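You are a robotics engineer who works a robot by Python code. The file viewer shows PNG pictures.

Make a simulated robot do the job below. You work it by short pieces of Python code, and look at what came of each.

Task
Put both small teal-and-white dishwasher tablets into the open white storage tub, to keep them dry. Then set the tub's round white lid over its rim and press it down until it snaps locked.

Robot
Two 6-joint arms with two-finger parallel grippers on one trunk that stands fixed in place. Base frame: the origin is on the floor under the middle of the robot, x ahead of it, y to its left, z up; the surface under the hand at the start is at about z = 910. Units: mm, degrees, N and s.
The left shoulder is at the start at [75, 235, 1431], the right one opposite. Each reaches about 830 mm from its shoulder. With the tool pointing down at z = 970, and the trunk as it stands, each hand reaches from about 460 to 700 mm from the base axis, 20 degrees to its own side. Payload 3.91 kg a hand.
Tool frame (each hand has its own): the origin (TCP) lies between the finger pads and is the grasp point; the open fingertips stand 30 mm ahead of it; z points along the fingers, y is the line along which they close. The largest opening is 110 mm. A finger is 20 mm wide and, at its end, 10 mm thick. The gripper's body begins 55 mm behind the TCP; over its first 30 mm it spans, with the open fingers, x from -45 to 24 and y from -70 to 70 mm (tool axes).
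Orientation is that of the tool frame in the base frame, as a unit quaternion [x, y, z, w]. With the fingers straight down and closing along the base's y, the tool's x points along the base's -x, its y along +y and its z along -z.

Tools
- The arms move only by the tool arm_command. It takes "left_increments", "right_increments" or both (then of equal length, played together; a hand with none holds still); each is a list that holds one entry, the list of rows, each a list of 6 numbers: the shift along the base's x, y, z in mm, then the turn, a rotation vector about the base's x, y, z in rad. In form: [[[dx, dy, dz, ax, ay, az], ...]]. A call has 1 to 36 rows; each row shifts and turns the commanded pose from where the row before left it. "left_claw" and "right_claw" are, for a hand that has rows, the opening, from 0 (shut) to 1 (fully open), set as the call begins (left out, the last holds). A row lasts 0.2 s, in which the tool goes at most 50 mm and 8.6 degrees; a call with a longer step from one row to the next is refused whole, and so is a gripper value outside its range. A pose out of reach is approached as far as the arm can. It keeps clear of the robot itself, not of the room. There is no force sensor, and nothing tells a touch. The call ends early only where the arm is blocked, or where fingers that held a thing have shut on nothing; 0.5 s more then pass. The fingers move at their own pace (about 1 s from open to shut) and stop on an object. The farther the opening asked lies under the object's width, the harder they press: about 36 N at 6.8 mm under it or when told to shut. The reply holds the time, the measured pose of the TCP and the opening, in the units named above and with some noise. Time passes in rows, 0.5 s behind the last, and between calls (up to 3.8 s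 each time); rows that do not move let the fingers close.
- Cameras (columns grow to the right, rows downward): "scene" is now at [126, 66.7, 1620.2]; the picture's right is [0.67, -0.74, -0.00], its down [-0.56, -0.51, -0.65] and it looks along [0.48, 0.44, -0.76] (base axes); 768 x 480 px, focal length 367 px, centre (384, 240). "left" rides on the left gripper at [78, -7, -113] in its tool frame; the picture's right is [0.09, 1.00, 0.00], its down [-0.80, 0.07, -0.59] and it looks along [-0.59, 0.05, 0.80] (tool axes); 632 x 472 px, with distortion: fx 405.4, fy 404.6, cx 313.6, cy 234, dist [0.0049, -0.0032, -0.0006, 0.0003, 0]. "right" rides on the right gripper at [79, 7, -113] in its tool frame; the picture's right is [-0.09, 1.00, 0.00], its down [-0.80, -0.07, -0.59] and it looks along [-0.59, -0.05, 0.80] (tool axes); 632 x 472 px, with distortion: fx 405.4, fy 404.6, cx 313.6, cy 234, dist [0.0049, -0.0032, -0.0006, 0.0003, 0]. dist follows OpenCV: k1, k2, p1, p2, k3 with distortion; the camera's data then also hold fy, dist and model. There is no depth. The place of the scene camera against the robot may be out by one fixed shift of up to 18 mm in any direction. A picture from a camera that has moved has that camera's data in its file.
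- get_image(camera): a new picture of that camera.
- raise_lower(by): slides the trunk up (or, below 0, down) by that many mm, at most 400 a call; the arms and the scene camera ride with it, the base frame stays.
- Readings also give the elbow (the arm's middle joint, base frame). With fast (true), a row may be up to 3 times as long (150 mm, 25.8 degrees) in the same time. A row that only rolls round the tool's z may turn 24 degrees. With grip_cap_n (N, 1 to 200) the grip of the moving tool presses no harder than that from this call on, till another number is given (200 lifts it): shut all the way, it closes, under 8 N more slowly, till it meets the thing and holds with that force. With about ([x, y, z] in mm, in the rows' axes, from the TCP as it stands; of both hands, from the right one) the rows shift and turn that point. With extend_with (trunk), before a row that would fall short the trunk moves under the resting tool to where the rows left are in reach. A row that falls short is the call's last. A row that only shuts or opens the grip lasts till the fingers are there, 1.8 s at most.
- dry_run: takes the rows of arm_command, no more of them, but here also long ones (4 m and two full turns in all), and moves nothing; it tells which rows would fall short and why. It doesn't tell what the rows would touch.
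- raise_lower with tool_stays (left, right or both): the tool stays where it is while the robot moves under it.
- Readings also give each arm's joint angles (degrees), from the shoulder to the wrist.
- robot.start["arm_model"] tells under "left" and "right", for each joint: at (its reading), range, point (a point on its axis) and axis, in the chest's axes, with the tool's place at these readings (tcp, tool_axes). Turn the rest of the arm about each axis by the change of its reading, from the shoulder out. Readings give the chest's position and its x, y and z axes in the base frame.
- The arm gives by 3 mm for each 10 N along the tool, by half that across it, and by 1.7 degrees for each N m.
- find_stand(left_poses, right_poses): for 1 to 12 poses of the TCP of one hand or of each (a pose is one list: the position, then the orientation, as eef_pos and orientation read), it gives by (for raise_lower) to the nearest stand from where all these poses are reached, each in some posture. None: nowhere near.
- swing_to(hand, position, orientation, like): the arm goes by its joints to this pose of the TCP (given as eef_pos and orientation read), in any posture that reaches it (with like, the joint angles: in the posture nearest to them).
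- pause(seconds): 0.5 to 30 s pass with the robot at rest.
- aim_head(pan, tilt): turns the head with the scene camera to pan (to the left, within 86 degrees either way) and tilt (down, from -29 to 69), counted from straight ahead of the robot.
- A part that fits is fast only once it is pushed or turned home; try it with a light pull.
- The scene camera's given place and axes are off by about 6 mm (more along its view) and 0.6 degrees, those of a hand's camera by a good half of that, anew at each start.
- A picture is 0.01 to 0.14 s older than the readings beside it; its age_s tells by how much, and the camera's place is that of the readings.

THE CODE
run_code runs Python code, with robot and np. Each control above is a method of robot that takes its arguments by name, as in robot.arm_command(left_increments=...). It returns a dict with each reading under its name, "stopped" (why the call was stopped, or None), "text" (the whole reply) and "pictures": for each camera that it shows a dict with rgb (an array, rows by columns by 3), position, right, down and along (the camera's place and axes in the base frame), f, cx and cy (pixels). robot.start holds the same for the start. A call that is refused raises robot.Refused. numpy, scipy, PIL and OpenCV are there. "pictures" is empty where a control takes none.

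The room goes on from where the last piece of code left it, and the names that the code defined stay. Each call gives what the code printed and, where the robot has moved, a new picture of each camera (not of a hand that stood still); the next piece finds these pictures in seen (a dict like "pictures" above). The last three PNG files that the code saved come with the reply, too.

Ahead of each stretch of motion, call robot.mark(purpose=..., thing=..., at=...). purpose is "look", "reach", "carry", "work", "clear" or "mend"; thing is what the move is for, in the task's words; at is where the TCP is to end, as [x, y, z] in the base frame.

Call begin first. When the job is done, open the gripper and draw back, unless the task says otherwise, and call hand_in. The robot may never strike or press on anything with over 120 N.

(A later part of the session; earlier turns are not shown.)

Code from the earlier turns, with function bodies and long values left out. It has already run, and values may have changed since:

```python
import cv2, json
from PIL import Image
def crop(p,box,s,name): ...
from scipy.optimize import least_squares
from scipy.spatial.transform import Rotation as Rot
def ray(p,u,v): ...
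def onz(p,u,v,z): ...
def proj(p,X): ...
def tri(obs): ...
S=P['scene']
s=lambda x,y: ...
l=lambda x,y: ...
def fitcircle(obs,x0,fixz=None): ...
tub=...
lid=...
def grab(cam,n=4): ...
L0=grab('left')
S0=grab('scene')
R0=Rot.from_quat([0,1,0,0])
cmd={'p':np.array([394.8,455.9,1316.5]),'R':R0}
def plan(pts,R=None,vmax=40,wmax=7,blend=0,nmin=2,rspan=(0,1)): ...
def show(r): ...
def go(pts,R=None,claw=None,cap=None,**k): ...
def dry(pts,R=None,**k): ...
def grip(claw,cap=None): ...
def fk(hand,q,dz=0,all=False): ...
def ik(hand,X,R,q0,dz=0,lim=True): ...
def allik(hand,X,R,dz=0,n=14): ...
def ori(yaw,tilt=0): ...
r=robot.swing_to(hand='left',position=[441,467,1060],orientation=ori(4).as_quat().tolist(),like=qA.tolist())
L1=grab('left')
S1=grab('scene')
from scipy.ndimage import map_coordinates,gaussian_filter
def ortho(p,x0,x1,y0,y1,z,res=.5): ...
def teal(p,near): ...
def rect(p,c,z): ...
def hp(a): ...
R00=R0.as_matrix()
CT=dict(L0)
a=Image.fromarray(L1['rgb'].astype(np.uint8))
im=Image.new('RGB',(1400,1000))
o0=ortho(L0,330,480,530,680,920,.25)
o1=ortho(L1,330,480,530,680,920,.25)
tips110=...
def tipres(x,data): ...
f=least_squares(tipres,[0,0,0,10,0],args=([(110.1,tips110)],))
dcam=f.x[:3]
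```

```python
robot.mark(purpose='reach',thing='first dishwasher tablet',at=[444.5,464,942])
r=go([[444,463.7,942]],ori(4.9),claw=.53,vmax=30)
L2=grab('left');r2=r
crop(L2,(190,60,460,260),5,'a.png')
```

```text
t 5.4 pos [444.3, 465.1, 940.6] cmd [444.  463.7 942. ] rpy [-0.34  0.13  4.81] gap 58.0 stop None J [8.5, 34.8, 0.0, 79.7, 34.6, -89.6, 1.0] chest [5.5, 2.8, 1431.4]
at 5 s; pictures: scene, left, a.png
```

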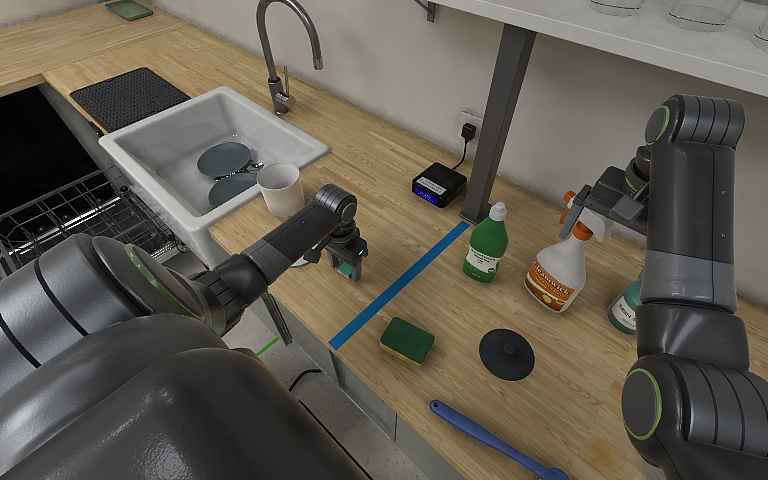

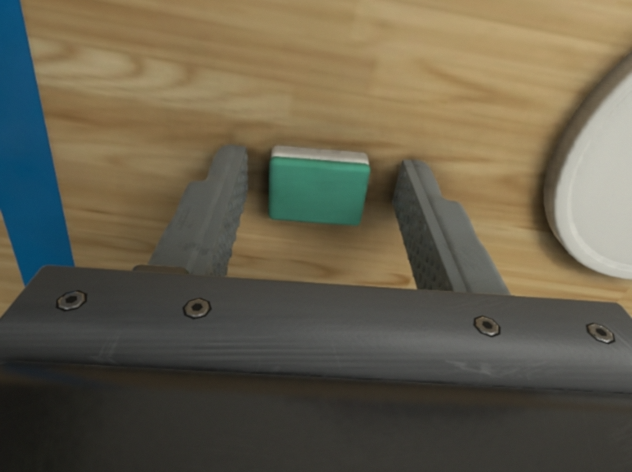

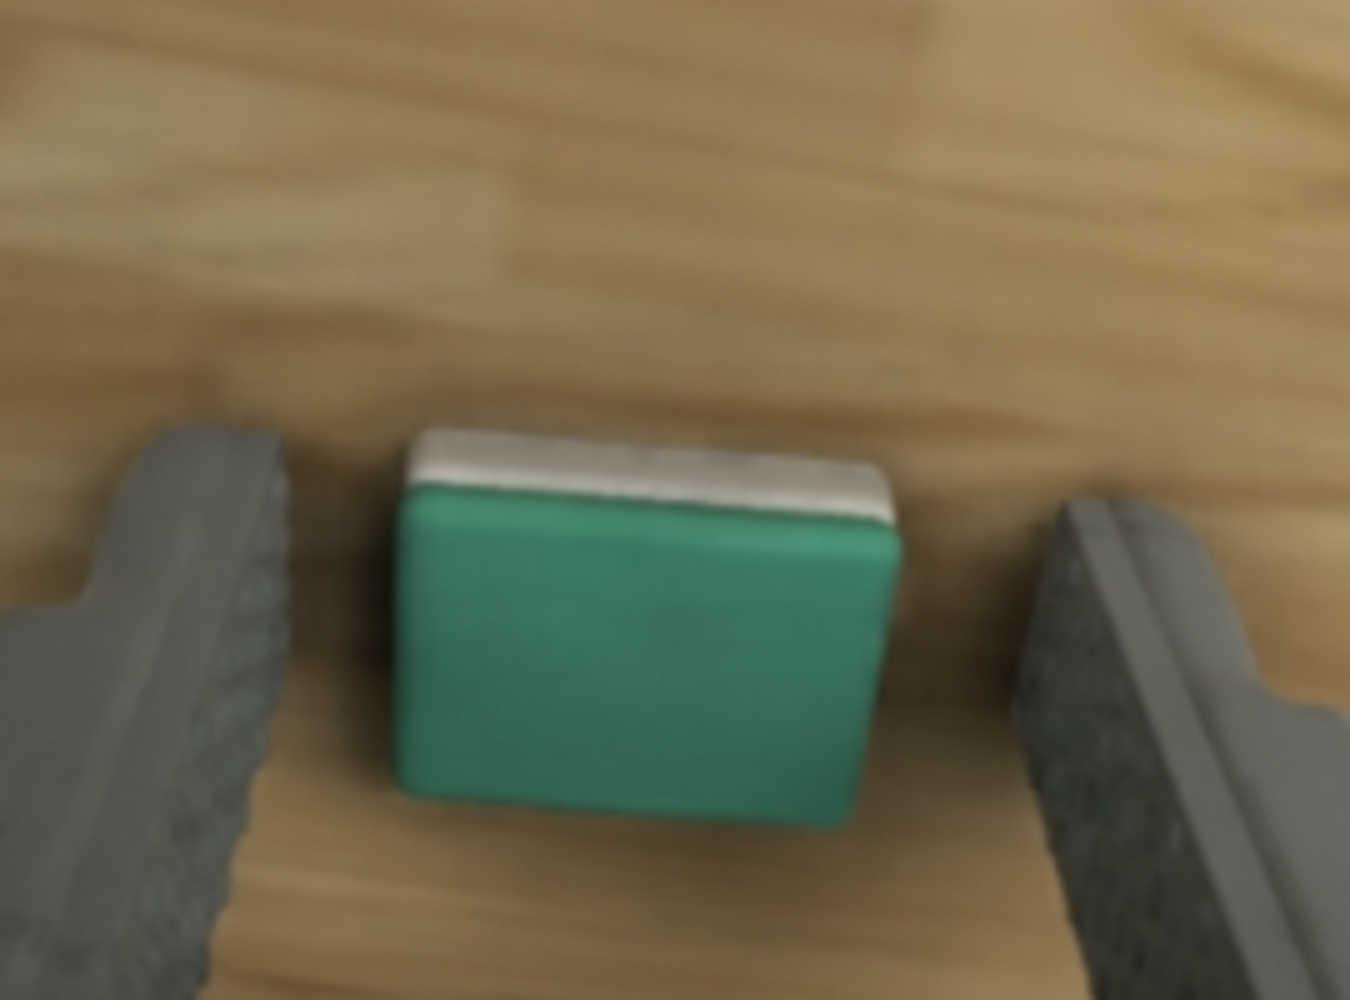

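```python
r=grip(0,cap=12)
tips58=np.array([[190+281/5-.5,60+434/5-.5],[np.nan,np.nan],[190+1064/5-.5,60+499/5-.5],[190+1011/5-.5,60+712/5-.5]])
f=least_squares(tipres,[0,0,0,10,0],args=([(110.1,tips110),(58.1,tips58)],));print(f.x.round(2),f.fun.round(1))
# scene camera against the nominal hand camera
known=[((441.3,466.4,924),s(744,866)),((531.8,567.3,924),s(732,564))]
lidS=lid[:10]
def shifted(p,x):
    q=dict(p);q['position']=p['position']+x[:3];return q
def rs(x):
    q=shifted(S,x);o=[]
    for X,(p,u,v) in known:o+=list(onz(q,u,v,X[2])[:2]-X[:2])
    o+=[.5*(np.linalg.norm(onz(q,u,v,920)[:2]-[407,608.7])-56.8) for p,u,v in lidS]
    return np.r_[o,x*.05]
g=least_squares(rs,[0,0,0]);print(g.x.round(1),g.fun.round(1))
Sc=shifted(S,g.x)
print(fitcircle([(Sc,u,v) for p,u,v in tub[:10]]+tub[10:],[480,750,1020,52]))
for z in(1010,1020,1030):print(z,fitcircle(tub[10:],[480,750,1020,52],z))
base=[(Sc,)+s(*q)[1:] for q in [(215,470),(300,499),(390,477),(452,405)]]+[l(*q) for q in [(1090,345),(1020,338),(920,385),(850,465),(830,545)]]
print(fitcircle(base,[480,750,910,50],910))
```

```text
t 7.5 pos [444.1, 465.4, 940.6] cmd [444.  463.7 942. ] rpy [-0.22  0.12  4.81] gap 35.5 stop None J [8.5, 34.7, 0.0, 79.8, 34.4, -89.8, 1.1] chest [6.0, 3.3, 1431.3]
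[-2.78 -2.88  1.68  9.59  0.63] [-0.2  0.2 -0.1  0.6 -0.  -0.1 -0.3 -0.5  0.3  0.  -0.  -0.1  0.4 -0.1]
[ 0.3 -3.8 -8.2] [-0.4  0.7  1.3  1.5 -0.4 -1.6 -0.4 -0.  -0.6 -0.1  0.2  0.8  1.7  0.2
  0.  -0.2 -0.4]
(array([ 492.3,  762.2, 1006.4,   54.6]), array([-1.2, -0.1,  1.4,  0.6, -1.4, -1.1, -0.8,  0.3,  2. , -0.3,  0.4,
        0.6,  0.4, -0.1, -0.9, -0.7,  0.1,  0.7, -0.3,  0.9, -0.2]))
1010 (array([491.2, 759.4, 999.3,  54.2]), array([ 0. ,  0.4,  0.4,  0.1, -0.6, -0.4,  0.3,  0.7, -0.5,  0.4, -0.7]))
1020 (array([ 487. ,  752. , 1020. ,   52.9]), array([ 0. ,  0.4,  0.4,  0.1, -0.6, -0.3,  0.3,  0.7, -0.5,  0.4, -0.7]))
1030 (array([ 482.9,  744.6, 5085. ,   51.6]), array([ 0. ,  0.4,  0.4,  0.1, -0.6, -0.3,  0.3,  0.7, -0.5,  0.4, -0.6]))
(array([492.2, 761.5, 910. ,  51.4]), array([-1.3,  0.2,  0.5,  0.1,  0.5,  1.1, -0.5, -0.5, -0.1]))
at 8 s; pictures: scene, left
```

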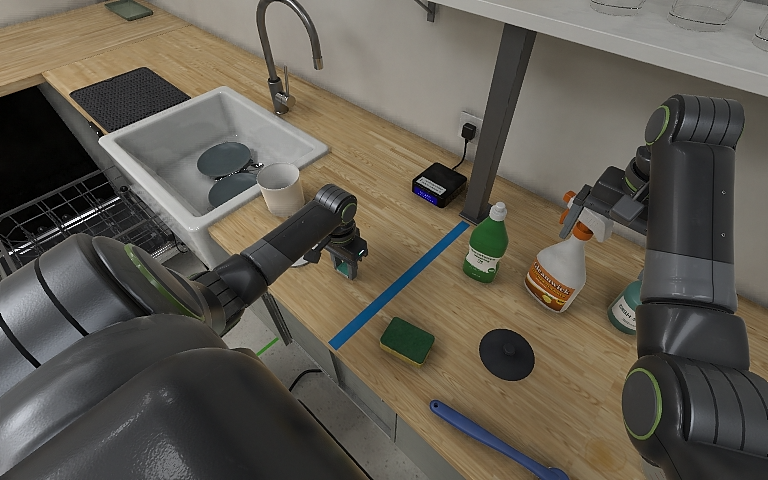

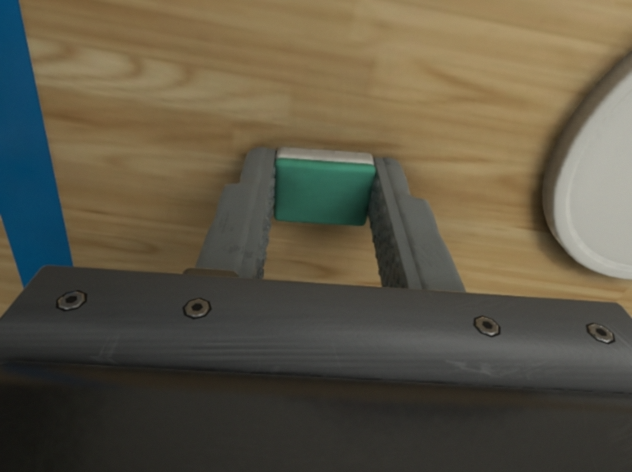

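```python
dcam=f.x[:3].copy()
TUB=np.array([495,759.3,0]);az=51.3;U=np.array([np.cos(np.radians(az)),np.sin(np.radians(az)),0]);Z=np.array([0,0,1.])
hover=TUB-25*U+1068*Z;low=TUB-2*U+982*Z
print(ik('left',low,ori(az,28),[20,45,0,50,35,-70,0]))
path=[[444,464,1040],hover-90*U,hover]
dry(path+[low],ori(az,28),blend=70,rspan=(.08,.75))
rows,_,_=plan(path,ori(az,28),blend=70,rspan=(.08,1))
t=robot.dry_run(left_increments=[rows.tolist()])['text'];print(t)
if 'would fall short' not in t:
    robot.mark(purpose='carry',thing='first dishwasher tablet',at=low.round().tolist())
    r=go(path,ori(az,28),blend=70,rspan=(.08,1));r3=r;L3=grab('left')
```

```text
(array([ 32.74870465,  50.15509569,   0.        ,  16.64895413,
        41.93742388, -42.0874488 ,   8.52622685]), np.float64(0.0073022967166729525))
15 every row is in reach
every row is in reach
t 10.4 pos [480.1, 741.0, 1067.4] cmd [ 479.4  739.8 1068. ] rpy [ 2.000e-02 -2.784e+01  5.112e+01] gap 35.5 stop None J [13.8, 59.8, 0.0, 57.8, 43.8, -61.7, 31.0] chest [6.6, 4.2, 1431.4]
at 10 s; pictures: scene, left
```

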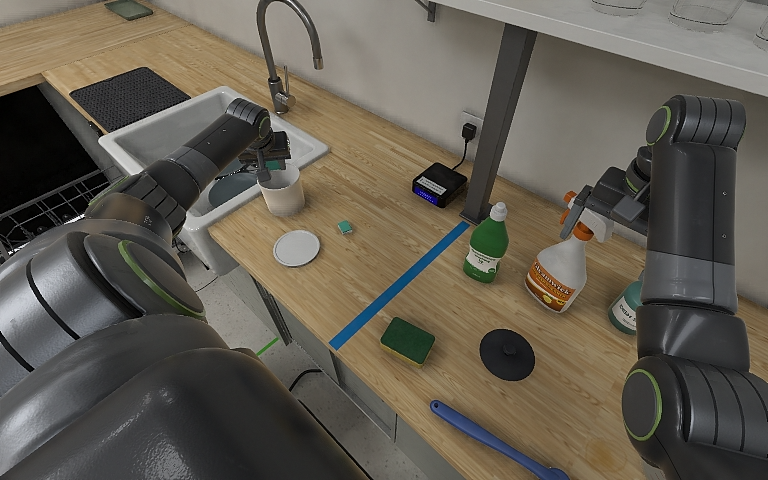

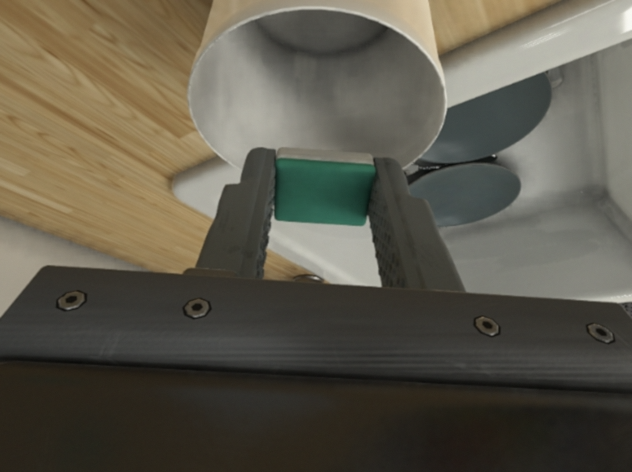

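```python
MC=np.c_[CT['right'],CT['down'],CT['along']]
def cor(p):
    q=dict(p);Rt=np.c_[p['right'],p['down'],p['along']]@np.linalg.inv(MC);q['position']=p['position']+Rt@dcam;return q
def circ(c,R,a=np.arange(0,360,3)):
    a=np.radians(a);return np.c_[c[0]+R*np.cos(a),c[1]+R*np.sin(a),np.full(len(a),c[2])]
def overlay(p,box,sc,sets,name):
    im=np.array(Image.fromarray(np.asarray(p['rgb']).astype(np.uint8)).crop(box).resize(((box[2]-box[0])*sc,(box[3]-box[1])*sc),Image.BICUBIC))
    for X,col in sets:
        for u,v in proj(p,X):cv2.circle(im,(int(round((u-box[0]+.5)*sc-.5)),int(round((v-box[1]+.5)*sc-.5))),1,col,-1)
    Image.fromarray(im).save(name)
overlay(cor(L3),(170,0,470,190),5,[(circ([495,759.3,1004.5],54.5),(255,0,0))],'a.png')
```

```text
at 10 s; pictures: a.png
```

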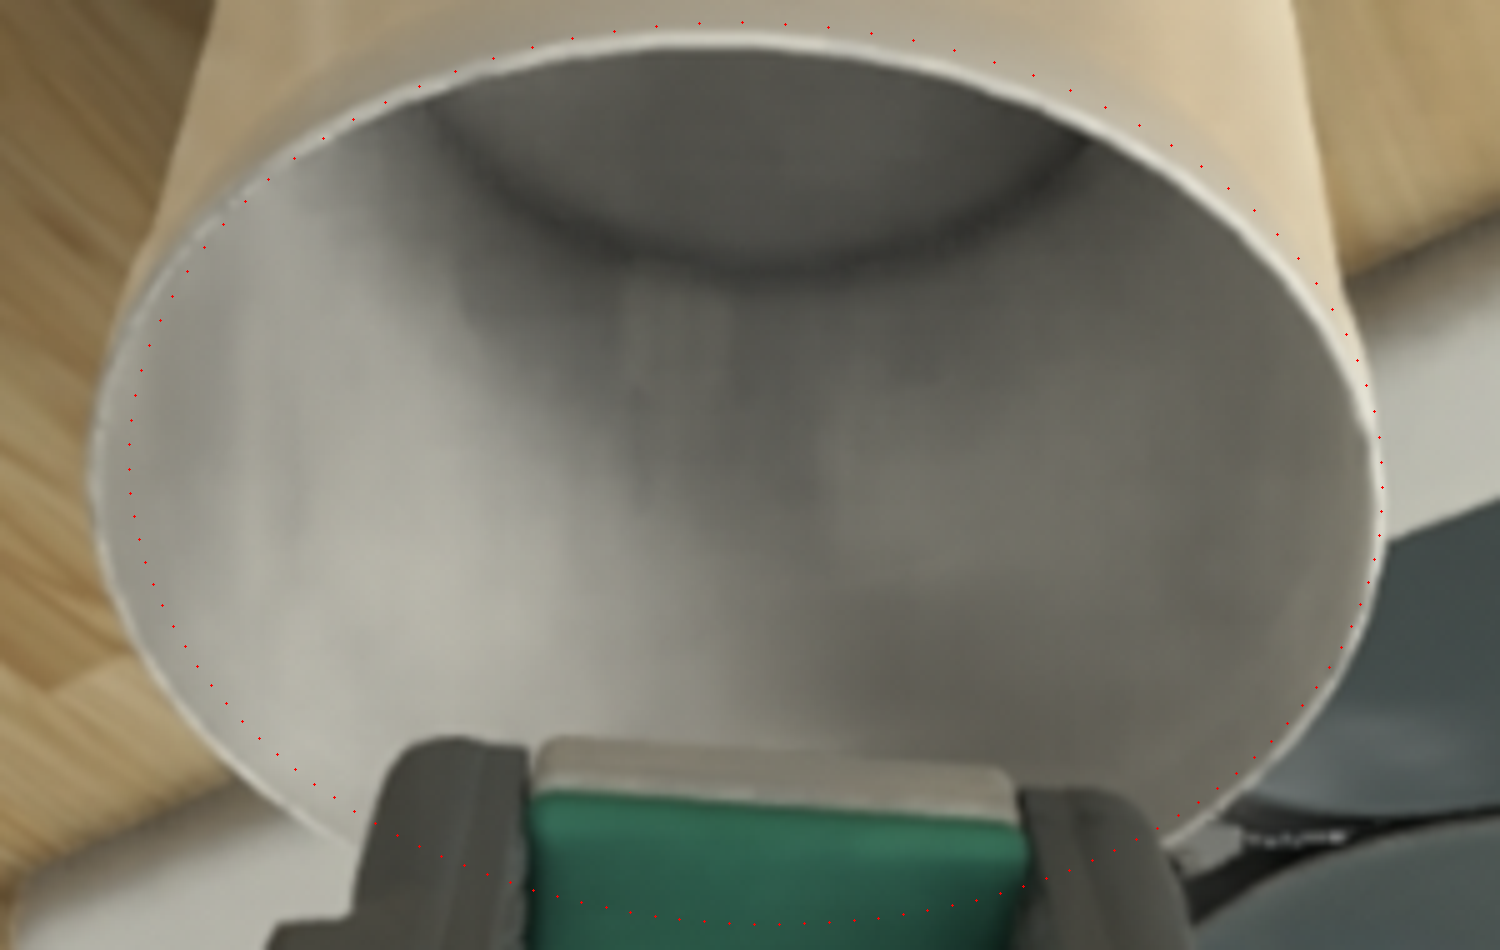

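```python
L3c=cor(L3);L0c=cor(L0)
rim3=[(L3c,170+(x+.5)/5-.5,(y+.5)/5-.5) for x,y in[(720,39),(550,58),(370,120),(230,207),(133,328),(94,480),(120,610),(210,742),(330,842),(1200,820),(1310,700),(1379,520),(1355,380),(1260,245),(1100,125),(900,56)]]
rim0=[(L0c,u,v) for p,u,v in tub[10:]]
print(fitcircle(rim3+rim0,[495,759,1005,54]))
for z in(1002,1005,1008):print(z,fitcircle(rim3,[495,759,z,54],z)[0],fitcircle(rim0,[495,759,z,54],z)[0])
```

```text
(array([ 492.9,  753.9, 1012.2,   53.4]), array([-0.3, -0.6, -0.9, -0.6, -0.4, -0.1,  0.1,  0.2,  1. , -0.3, -1.1,
       -0.2, -0.1, -0.3, -0.1, -0.2,  0.4,  1. ,  1.2,  1. ,  0.2,  0.3,
        0.6,  0.7, -0.8,  0.1, -0.7]))
1002 [ 500.1  763.6 1002.    57.9] [ 496.6  761.2 -350.    55. ]
1005 [ 498.1  760.8 1005.    56.5] [ 495.3  759.  1007.6   54.6]
1008 [ 496.1  758.  1008.    55.2] [ 494.1  756.7 1008.1   54.2]
at 10 s; pictures: none, as the robot has not moved
```

```python
TUB=np.array([493.5,754.3,0]);low=TUB+1*U+987*Z
robot.mark(purpose='carry',thing='first dishwasher tablet',at=low.round().tolist())
r=go([low],ori(az,28),vmax=22);L4=grab('left');r4=r
overlay(cor(L4),(0,0,632,472),2,[(circ([493.5,754.3,1012],53.4),(255,0,0))],'a.png')
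if r['stopped'] is None and np.linalg.norm(np.array(r['left_eef_pos'])-low)<6:
    robot.mark(purpose='clear',thing='first dishwasher tablet',at=low.round().tolist())
    r=grip(.40)
```

```text
t 12.5 pos [494.8, 754.3, 988.2] cmd [494.1 755.1 987. ] rpy [ 2.000e-02 -2.784e+01  5.112e+01] gap 35.5 stop None J [25.7, 51.1, 0.0, 30.4, 40.4, -47.4, 16.6] chest [6.9, 4.1, 1431.4]
t 13.4 pos [494.8, 754.1, 988.3] cmd [494.1 755.1 987. ] rpy [ -0.09 -27.79  51.15] gap 43.4 stop None J [25.7, 51.1, 0.0, 30.4, 40.5, -47.6, 16.5] chest [4.7, 4.8, 1431.6]
at 13 s; pictures: scene, left, a.png
```

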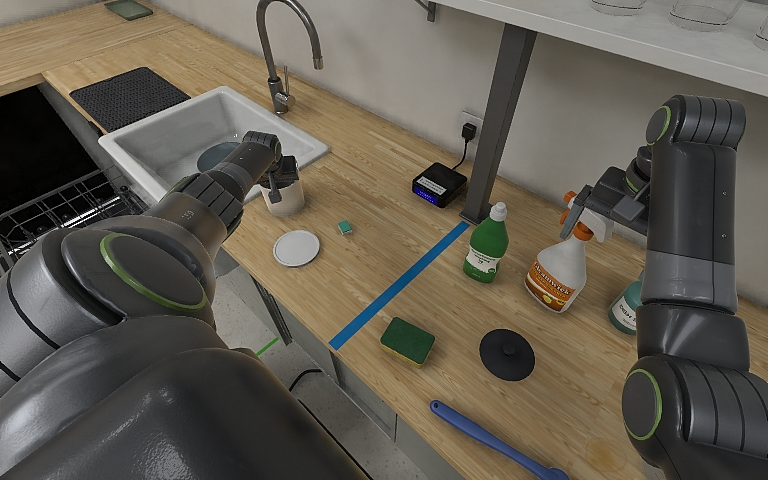

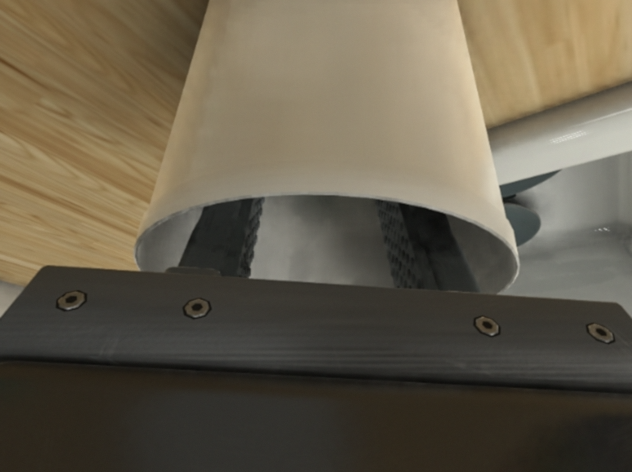

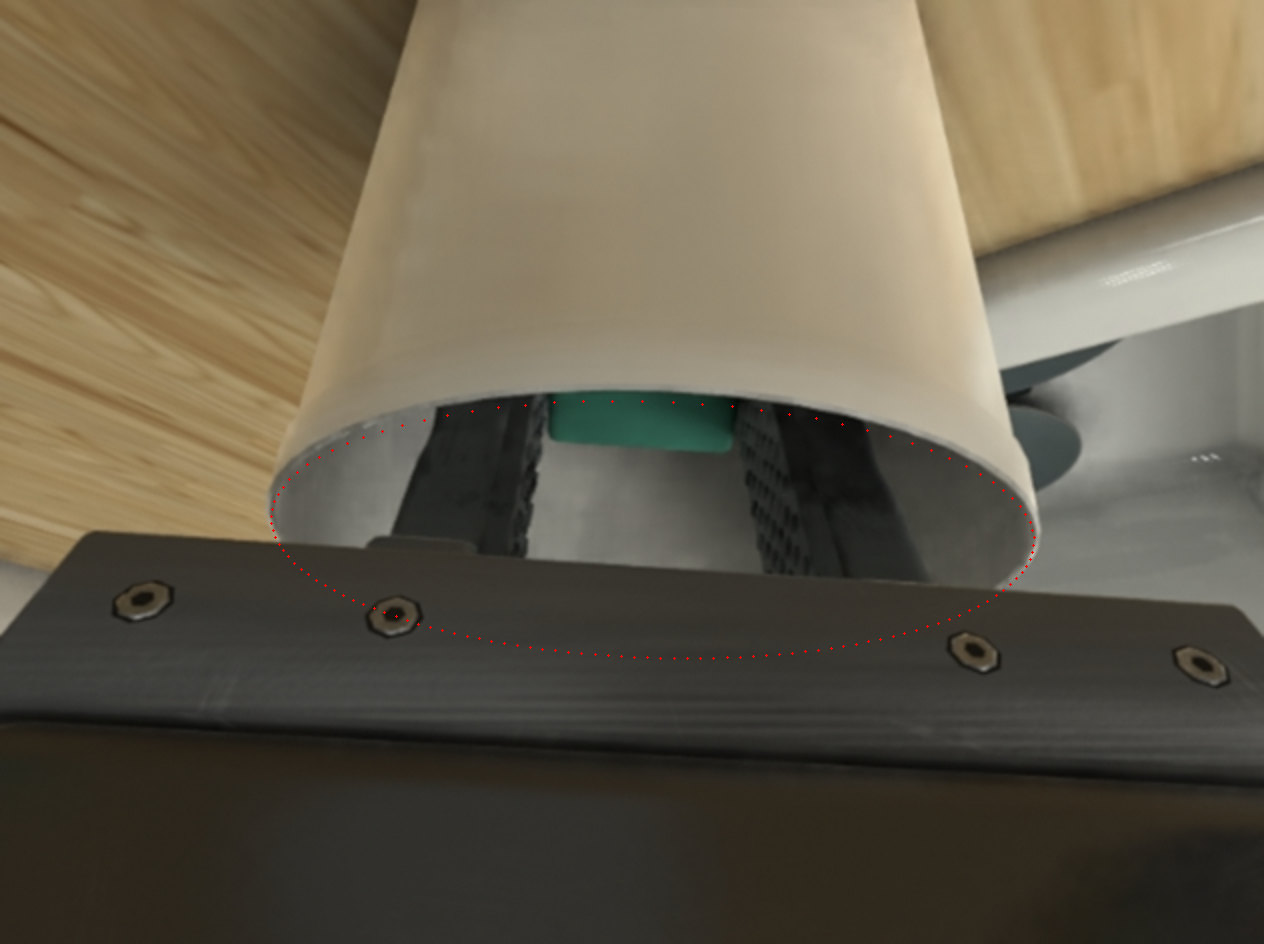

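```python
RB=ori(69.5,10);tipB=np.array([534.8,564.7,913.5]);gB=tipB-RB.apply([0,0,30])
hover=TUB-22*U+1072*Z
path=[hover,gB+np.array([-6,-10,120]),gB]
rows,_,_=plan(path,RB,blend=50,rspan=(.2,.8),vmax=35)
p=cmd['p'].copy();R=cmd['R']
for w in rows:
    p=p+w[:3];R=Rot.from_rotvec(w[3:])*R;t=p+R.apply([0,0,30]);print(t.round(),round(np.linalg.norm((t-TUB)[:2])))
t=robot.dry_run(left_increments=[rows.tolist()])['text'];print(t)
```

```text
[502. 765. 966.] 13
[499. 761. 984.] 9
[ 495.  755. 1009.] 1
[ 494.  736. 1035.] 19
[ 498.  704. 1042.] 51
[ 505.  671. 1041.] 84
[ 512.  637. 1038.] 118
[ 519.  604. 1036.] 152
[ 526.  573. 1026.] 184
[531. 559. 996.] 199
[532. 560. 964.] 198
[534. 563. 937.] 196
[534. 564. 920.] 194
[535. 565. 914.] 194
every row is in reach
at 13 s; pictures: scene
```

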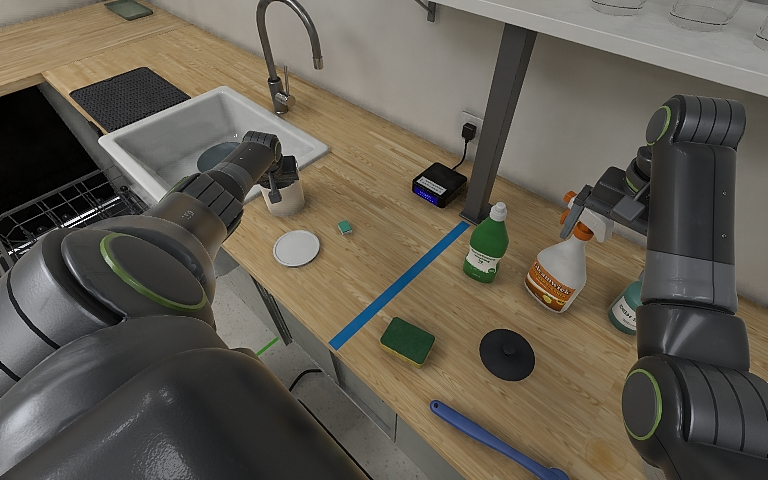

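```python
robot.mark(purpose='reach',thing='second dishwasher tablet',at=gB.round().tolist())
path[0]=TUB-22*U+1078*Z
r=go(path,RB,blend=45,rspan=(.22,.8),vmax=32);L5=grab('left');r5=r
```

```text
t 17.4 pos [533.2, 559.9, 944.2] cmd [533.  559.8 943. ] rpy [ 5.000e-02 -1.022e+01  6.929e+01] gap 43.4 stop None J [25.7, 36.5, 0.0, 50.0, 26.0, -75.7, 54.2] chest [6.1, 3.6, 1431.5]
at 17 s; pictures: scene, left
```

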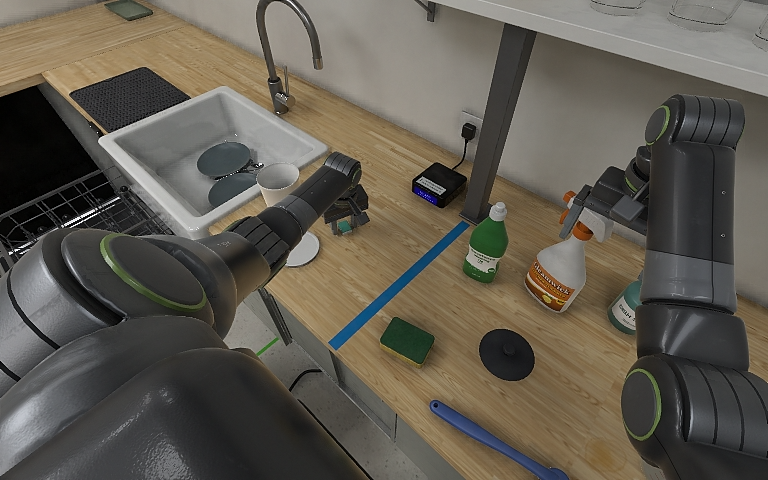

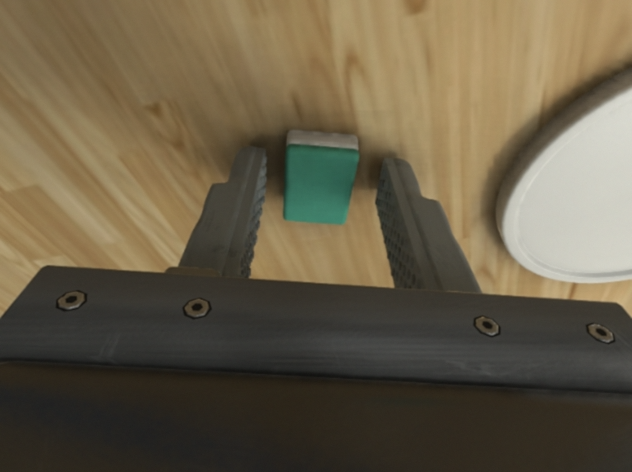

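```python
r=grip(0,cap=12)
if 22<r['left_finger_gap']<29:
    V=np.cross(Z,U)
    low=TUB-4*U+987*Z;hover=TUB-25*U+1072*Z
    robot.mark(purpose='carry',thing='second dishwasher tablet',at=low.round().tolist())
    r=go([gB+np.array([-6,-5,130]),hover],ori(az,28),blend=60,rspan=(.1,1),vmax=38);L6=grab('left');r6=r
```

```text
t 19.2 pos [533.3, 560.3, 944.1] cmd [533.  559.8 943. ] rpy [ 0.07 -9.97 69.54] gap 25.4 stop None J [25.9, 36.5, 0.0, 49.6, 26.0, -75.7, 54.3] chest [5.9, 3.4, 1431.5]
t 20.6 pos [518.4, 585.1, 1062.4] cmd [ 477.9  734.8 1072. ] rpy [ -0.66 -17.09  62.37] gap 23.0 stop stopped in row 5 (left hand): the held thing left the tool; the commanded pose is now the measured one J [19.1, 47.7, 0.0, 75.4, 32.0, -88.1, 55.4] chest [5.3, 4.7, 1431.5]
at 21 s; pictures: scene, left
```

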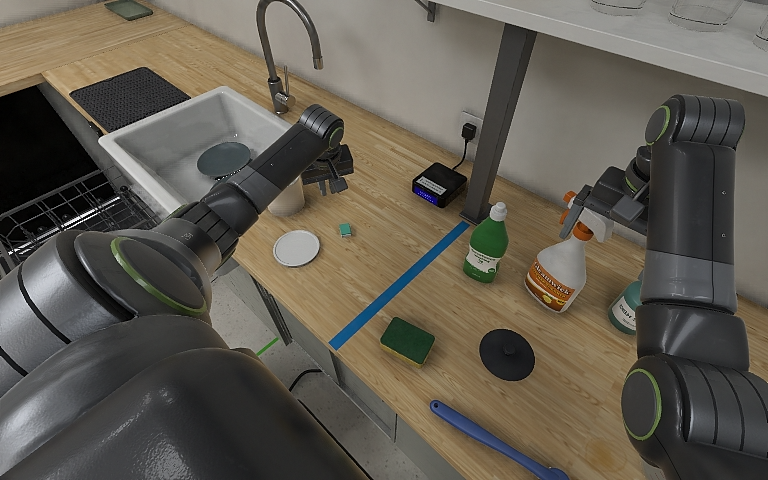

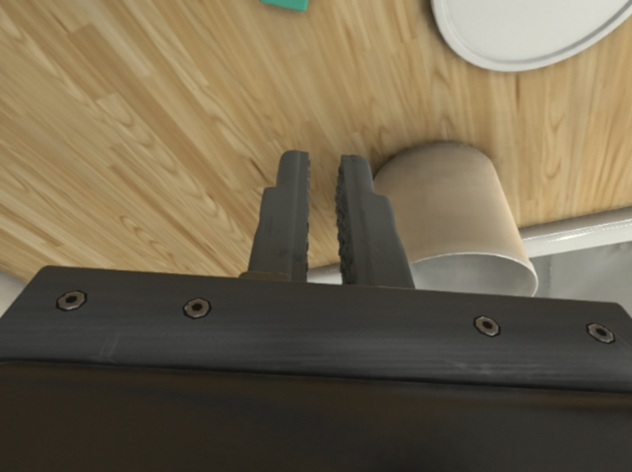

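```python
cmd['p']=np.array(r['left_eef_pos']);cmd['R']=Rot.from_quat(r['left_orientation'])
S6=grab('scene');L6=grab('left')
def pairs(pa,pb,z=908.5,step=25,w=18):
    out=[]
    A=hp(ortho(pa,320,760,330,900,z));B=hp(ortho(pb,320,760,330,900,z))
    for x in np.arange(350,730,step):
        for y in np.arange(360,870,step):
            cs=np.array([[x+a,y+b,z] for a in(-w,w) for b in(-w,w)]);ok=True
            for p in(pa,pb):
                uv=proj(p,cs)
                if ((cs-p['position'])@p['along']).min()<20 or uv[:,0].min()<2 or uv[:,0].max()>630 or uv[:,1].min()<2 or uv[:,1].max()>262:ok=False
            if not ok:continue
            i=int((x-320)*2);j=int((y-330)*2);n=2*w;m=n+16
            c=cv2.matchTemplate(A[i-m:i+m,j-m:j+m],B[i-n:i+n,j-n:j+n],cv2.TM_CCOEFF_NORMED)
            c=cv2.resize(c,None,fx=5,fy=5,interpolation=cv2.INTER_CUBIC)
            a,b=np.unravel_index(c.argmax(),c.shape)
            if c.max()<.88:continue
            d=np.array([((a+.5)/5-.5-16)/2,((b+.5)/5-.5-16)/2,0]);X=np.array([x,y,z])
            out.append((proj(pa,X+d)[0],proj(pb,X)[0]))
    return out
Ls={0:L0,1:L1,2:L2,3:L3,4:L4,5:L5,6:L6}
M={}
import itertools
for a,b in itertools.combinations(Ls,2):
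    m=pairs(cor(Ls[a]),cor(Ls[b]))
    if m:M[a,b]=m
print({k:len(v) for k,v in M.items()})
def cor2(p,x):
    q=dict(p);Rt=np.c_[p['right'],p['down'],p['along']]@np.linalg.inv(MC);q['position']=p['position']+Rt@x[:3]
    N=Rt@Rot.from_rotvec(np.radians(x[3:6])).as_matrix()@MC
    q['right'],q['down'],q['along']=N.T;return q
def ba(x,usetips=True):
    C={k:cor2(p,x) for k,p in Ls.items()};o=[]
    for (a,b),m in M.items():
        for ua,ub in m:o+=list((onz(C[a],*ua,x[6])-onz(C[b],*ub,x[6]))[:2])
    c=cor2(CT,x)
    for gap,uv in[(110.1,tips110),(58.1,tips58)]:
        g=gap/2+x[8];X=np.array([[x[7],-g,x[9]],[-x[7],-g,x[9]],[x[7],g,x[9]],[-x[7],g,x[9]]])
        e=(proj(c,X)-uv).ravel();o+=list(e[~np.isnan(e)]*(3 if usetips else .01))
    return np.r_[o,x[:3]/4,x[3:6]/.4,(x[9]-30)/2]
for ut in(False,True):
    B=least_squares(ba,[*dcam,0,0,0,909,9.6,.5,30],loss='soft_l1',args=(ut,));print(B.x.round(2),np.median(np.abs(B.fun)))
crop(L5,(220,100,440,250),6,'a.png');crop(S6,(325,215,365,245),24,'b.png')
```

```text
{(0, 1): 54, (0, 2): 7, (0, 3): 1, (0, 5): 6, (0, 6): 56, (1, 2): 4, (1, 5): 2, (1, 6): 1, (3, 4): 11, (3, 6): 7, (4, 6): 3}
[-2.72e+00 -2.22e+00  2.52e+00 -3.00e-02 -2.00e-02  4.00e-02  9.08e+02
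  9.65e+00  4.90e-01  3.00e+01] 0.32297539510472006
[-2.960e+00 -2.990e+00  9.900e-01 -4.000e-02 -5.000e-02 -3.000e-02
  9.096e+02  9.570e+00  4.400e-01  2.866e+01] 0.3959161087865368
at 22 s; pictures: a.png, b.png
```

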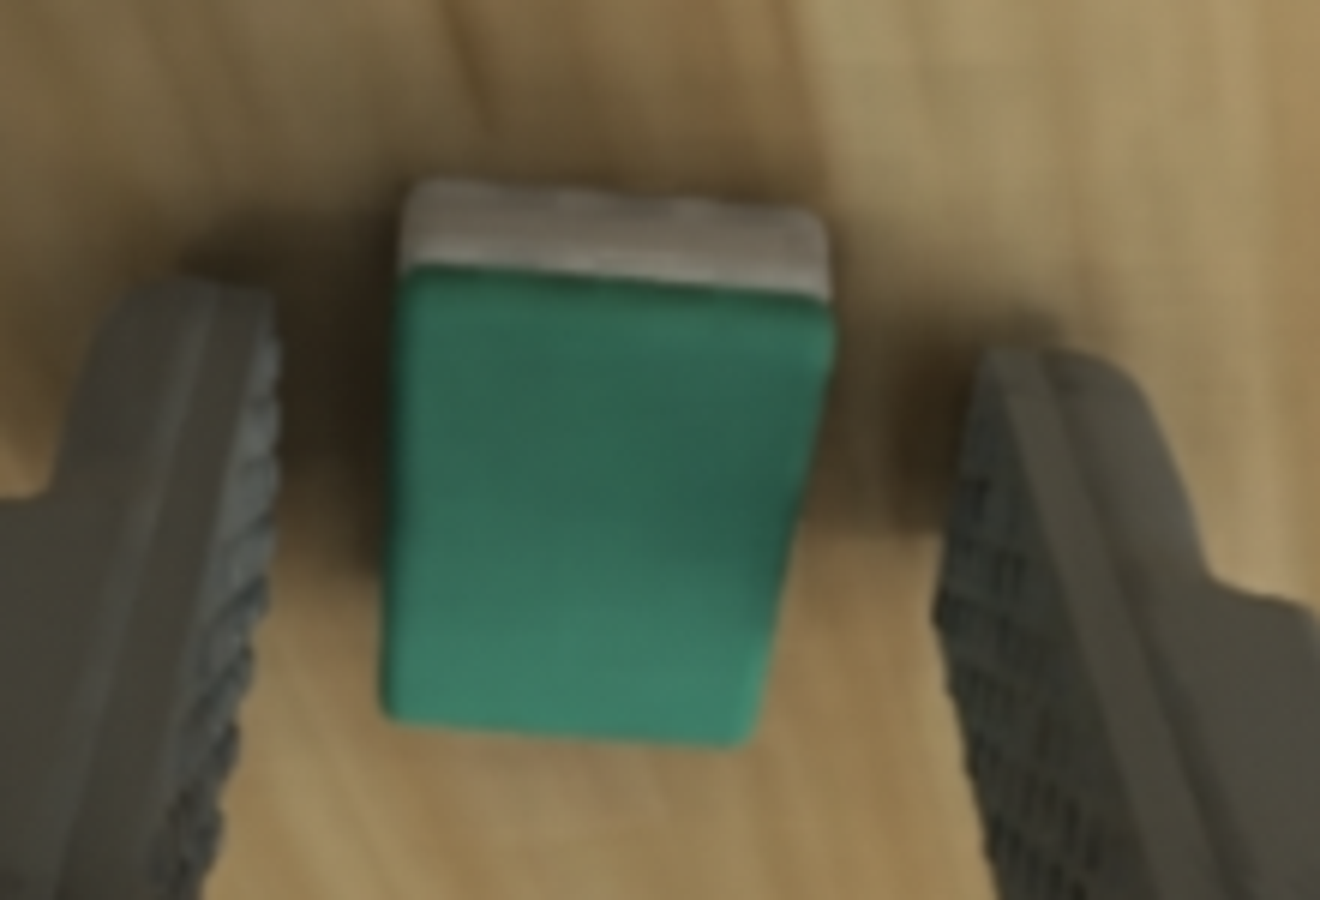

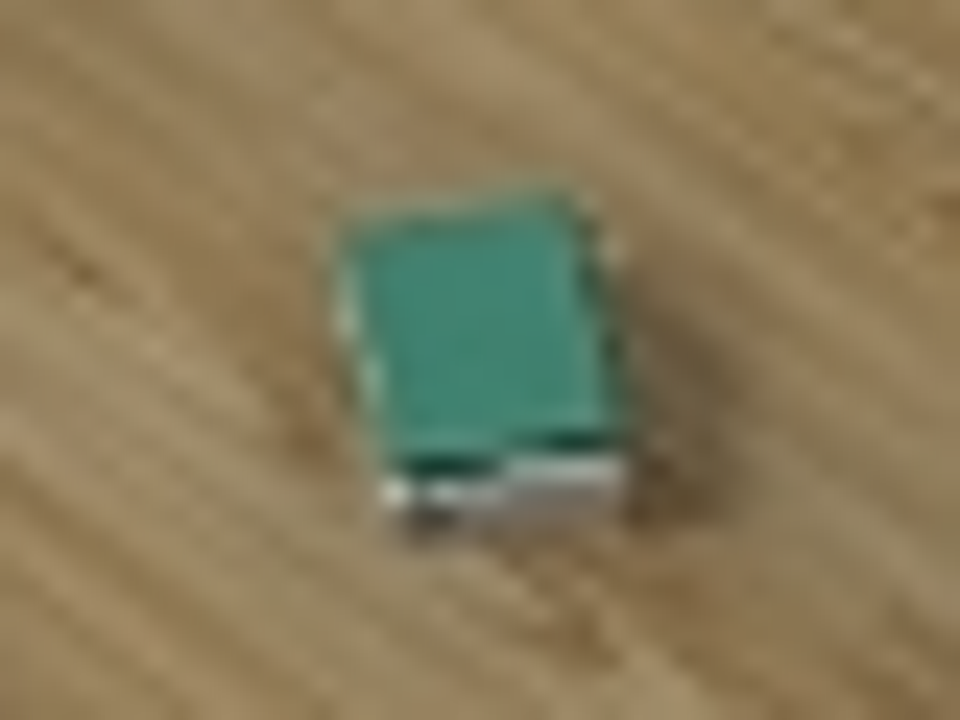

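```python
XC=np.array([-2.85,-2.8,1.9,-.04,-.04,0]);ZT=908.6
cor=lambda p:cor2(p,XC)
crop(L6,(250,0,320,25),16,'a.png')
cS0=teal(S0,(344,225));cS6=teal(S6,(345,229))
print(rect(S0,cS0,923),rect(S6,cS6,923),rect(cor(L1),teal(L1,(424,231)),922),rect(cor(L5),teal(L5,(320,185)),922))
c6=teal(L6,(287,3));c6=c6[c6[:,1]>.3]
W=np.array([onz(cor(L6),u,v,922.5)[:2] for u,v in c6]);print(W[::12].round(1))
print(robot.get_image(camera='left')['text'])
```

```text
[536.8 578.4  35.9  25.2  70.9] [531.2 570.2  36.2  24.7  54.8] [535.3 565.   36.4  26.5  69.4] [535.1 564.7  36.9  25.2  69.4]
[[550.  565.3]
 [548.9 566.4]
 [547.6 567.3]
 [546.2 568.1]
 [544.9 569.1]
 [543.6 570. ]
 [542.3 570.9]
 [541.  571.9]
 [539.6 572.7]
 [538.3 573.6]
 [537.  574.6]
 [535.7 575.5]
 [534.3 576.4]
 [533.  577.3]
 [531.6 578. ]
 [529.8 577.8]
 [528.7 576.6]
 [527.9 575.3]]
taken
at 22 s; pictures: a.png
```

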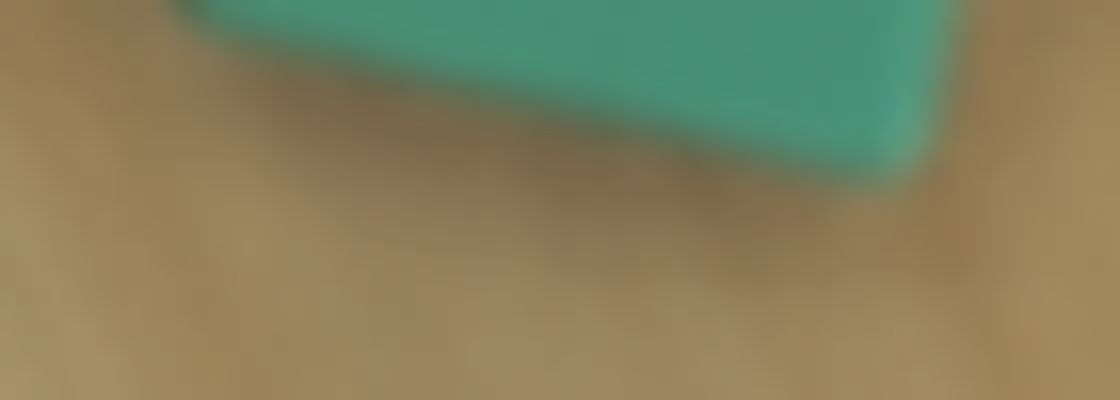

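```python
gB=np.array([529.8,557,940.0]);RB=ori(55.3,0)
robot.mark(purpose='mend',thing='second dishwasher tablet',at=gB.round().tolist())
r=go([gB+60*Z,gB],RB,claw=.46,blend=35,rspan=(0,.8),vmax=24);L7=grab('left');r7=r
```

```text
t 23.4 pos [530.9, 557.3, 939.8] cmd [529.8 557.  940. ] rpy [-5.000e-02 -1.000e-01  5.518e+01] gap 50.7 stop None J [31.1, 37.8, 0.0, 37.9, 34.8, -77.2, 32.3] chest [6.3, 3.2, 1432.6]
at 23 s; pictures: scene, left
```

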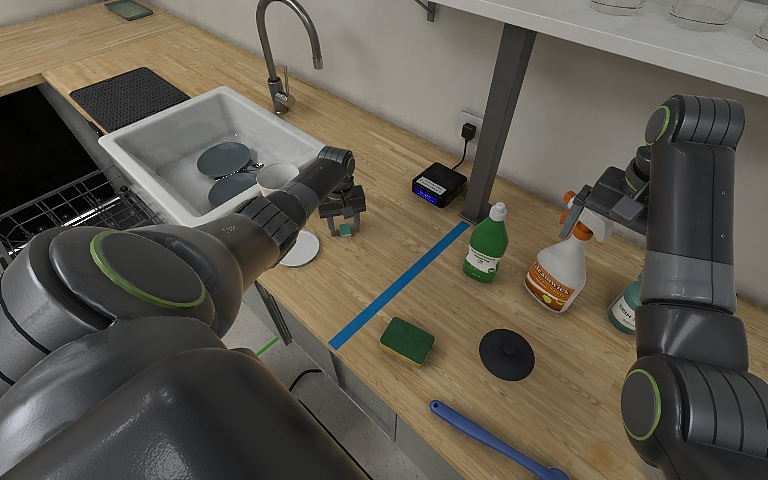

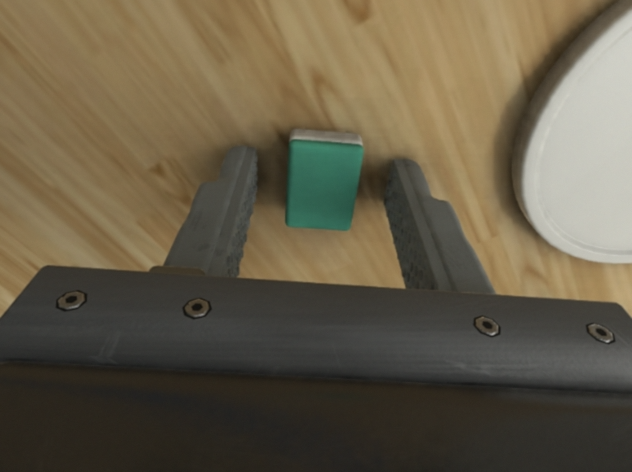

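```python
def go(pts,R=None,claw=None,cap=None,**k):
    rows,p,R=plan(pts,R,**k)
    a=dict(left_increments=[rows.tolist()])
    if claw is not None:a['left_claw']=claw
    if cap is not None:a['grip_cap_n']=cap
    r=robot.arm_command(**a);cmd['p']=p;cmd['R']=R;show(r)
    if r['stopped']:cmd['p']=np.array(r['left_eef_pos']);cmd['R']=Rot.from_quat(r['left_orientation'])
    return r
r=grip(0,cap=20)
if 22<r['left_finger_gap']<29:
    robot.mark(purpose='carry',thing='second dishwasher tablet',at=low.round().tolist())
    r=go([gB+np.array([-6,0,132]),hover],ori(az,28),blend=60,rspan=(.1,1),vmax=32);L8=grab('left');r8=r
```

```text
t 25.1 pos [531.1, 557.6, 939.9] cmd [529.8 557.  940. ] rpy [-5.000e-02  1.500e-01  5.528e+01] gap 25.3 stop None J [31.3, 37.9, 0.0, 37.5, 34.9, -77.3, 32.4] chest [6.4, 3.2, 1432.6]
t 28.0 pos [477.7, 734.3, 1073.7] cmd [ 477.9  734.8 1072. ] rpy [  0.07 -28.01  51.16] gap 25.3 stop None J [12.4, 60.4, 0.0, 60.9, 43.7, -62.8, 33.4] chest [7.3, 4.5, 1431.5]
at 28 s; pictures: scene, left
```

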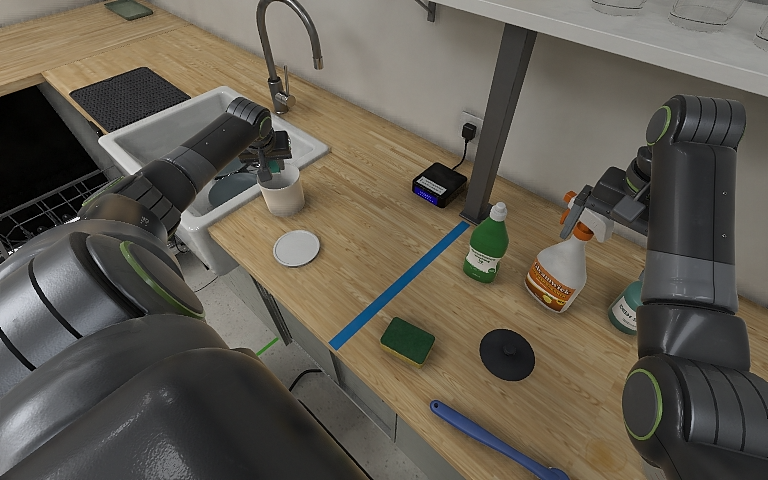

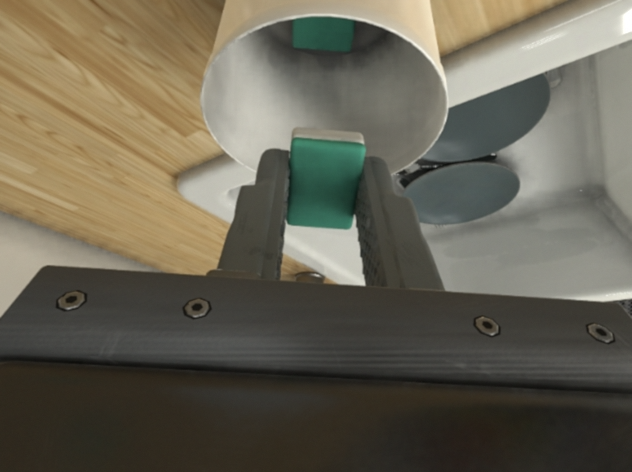

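```python
def ridge(p,c,R,angs,w=3.5):
    out=[];g=np.asarray(p['rgb'],float)[...,2]
    for a in angs:
        rr=np.arange(R-w,R+w,.1);X=np.c_[c[0]+rr*np.cos(np.radians(a)),c[1]+rr*np.sin(np.radians(a)),np.full(len(rr),c[2])]
        uv=proj(p,X)
        if uv.min()<1 or uv[:,0].max()>631:continue
        v=map_coordinates(g,[uv[:,1],uv[:,0]],order=3);d=-gaussian_filter(v,5,order=2,mode='nearest');i=d[6:-6].argmax()+6
        out.append((p,*uv[i]))
    return out
angs=np.arange(az+65,az+296,10)
for p in(L3,L8):
    o=ridge(cor(p),[493.5,754.3,1011],53.6,angs);print(fitcircle(o,[493,754,1011,54],1011))
c8=fitcircle(o,[493,754,1011,54],1011)[0]
if np.linalg.norm(c8[:2]-TUB[:2])<4:
    low=TUB-5*U+986*Z
    r=go([low],ori(az,28),vmax=22);L9=grab('left');r9=r
    if r['stopped'] is None:
        robot.mark(purpose='clear',thing='second dishwasher tablet',at=low.round().tolist())
        r=grip(.33)
```

```text
(array([ 493.7,  755.4, 1011. ,   53.8]), array([-0.1, -0. ,  0. ,  0. ,  0. , -0. ,  0.3, -0. , -0.1, -0.1, -0.2,
       -0.2, -0.1, -0.4,  1.5, -0.3, -0.2, -0.3,  0. ,  0. ,  0. ]))
(array([ 494. ,  755.8, 1011.1,   53.7]), array([-0.2, -0. ,  0.1, -0. , -0. ,  0. ,  0.3, -0. , -0.1, -0.1, -0.1,
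       -0.1,  0.1,  0.1,  0.1, -0.2,  0.1, -0.1, -0. , -0. ,  0.1,  0.1,
       -0.1]))
t 30.3 pos [492.7, 751.9, 985.2] cmd [490.4 750.4 986. ] rpy [  0.07 -28.01  51.16] gap 25.3 stop None J [23.5, 51.2, 0.0, 33.9, 39.9, -48.3, 19.1] chest [7.5, 4.4, 1431.5]
t 31.0 pos [492.2, 752.4, 984.9] cmd [490.4 750.4 986. ] rpy [  0.07 -27.89  51.37] gap 36.1 stop None J [23.7, 51.2, 0.0, 33.5, 40.0, -48.2, 18.8] chest [7.4, 4.4, 1431.5]
at 31 s; pictures: scene, left
```

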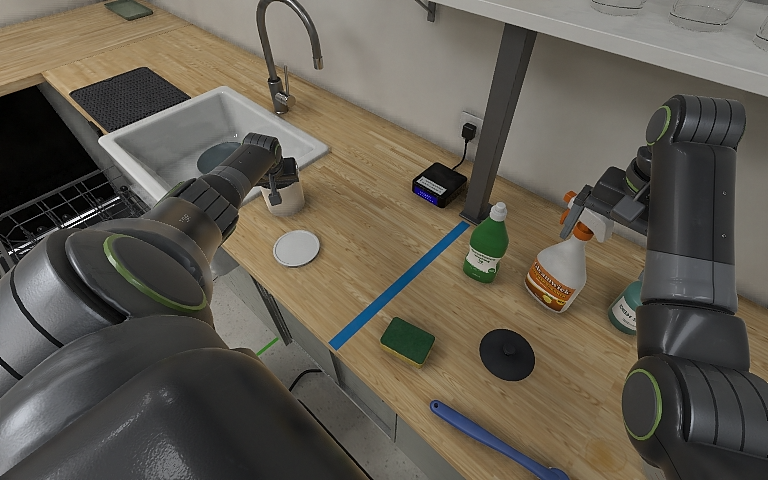

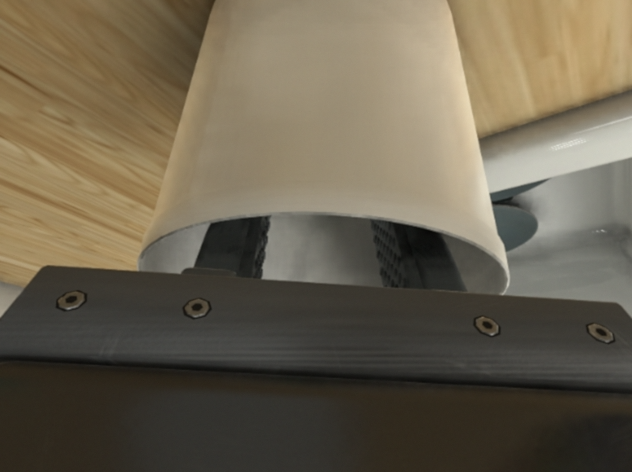

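```python
LID=np.array([410,606,918.6])
sets=[(circ(LID,56.8),(255,0,0)),(circ([410,606,ZT],56.8),(0,0,255)),(circ(LID,51.3),(0,160,0))]
overlay(cor(L5),(480,50,632,300),5,sets,'a.png')
overlay(cor(L2),(520,40,632,290),5,sets,'b.png')
overlay(cor(L7),(490,0,632,270),5,sets,'c.png')
```

```text
at 31 s; pictures: a.png, b.png, c.png
```

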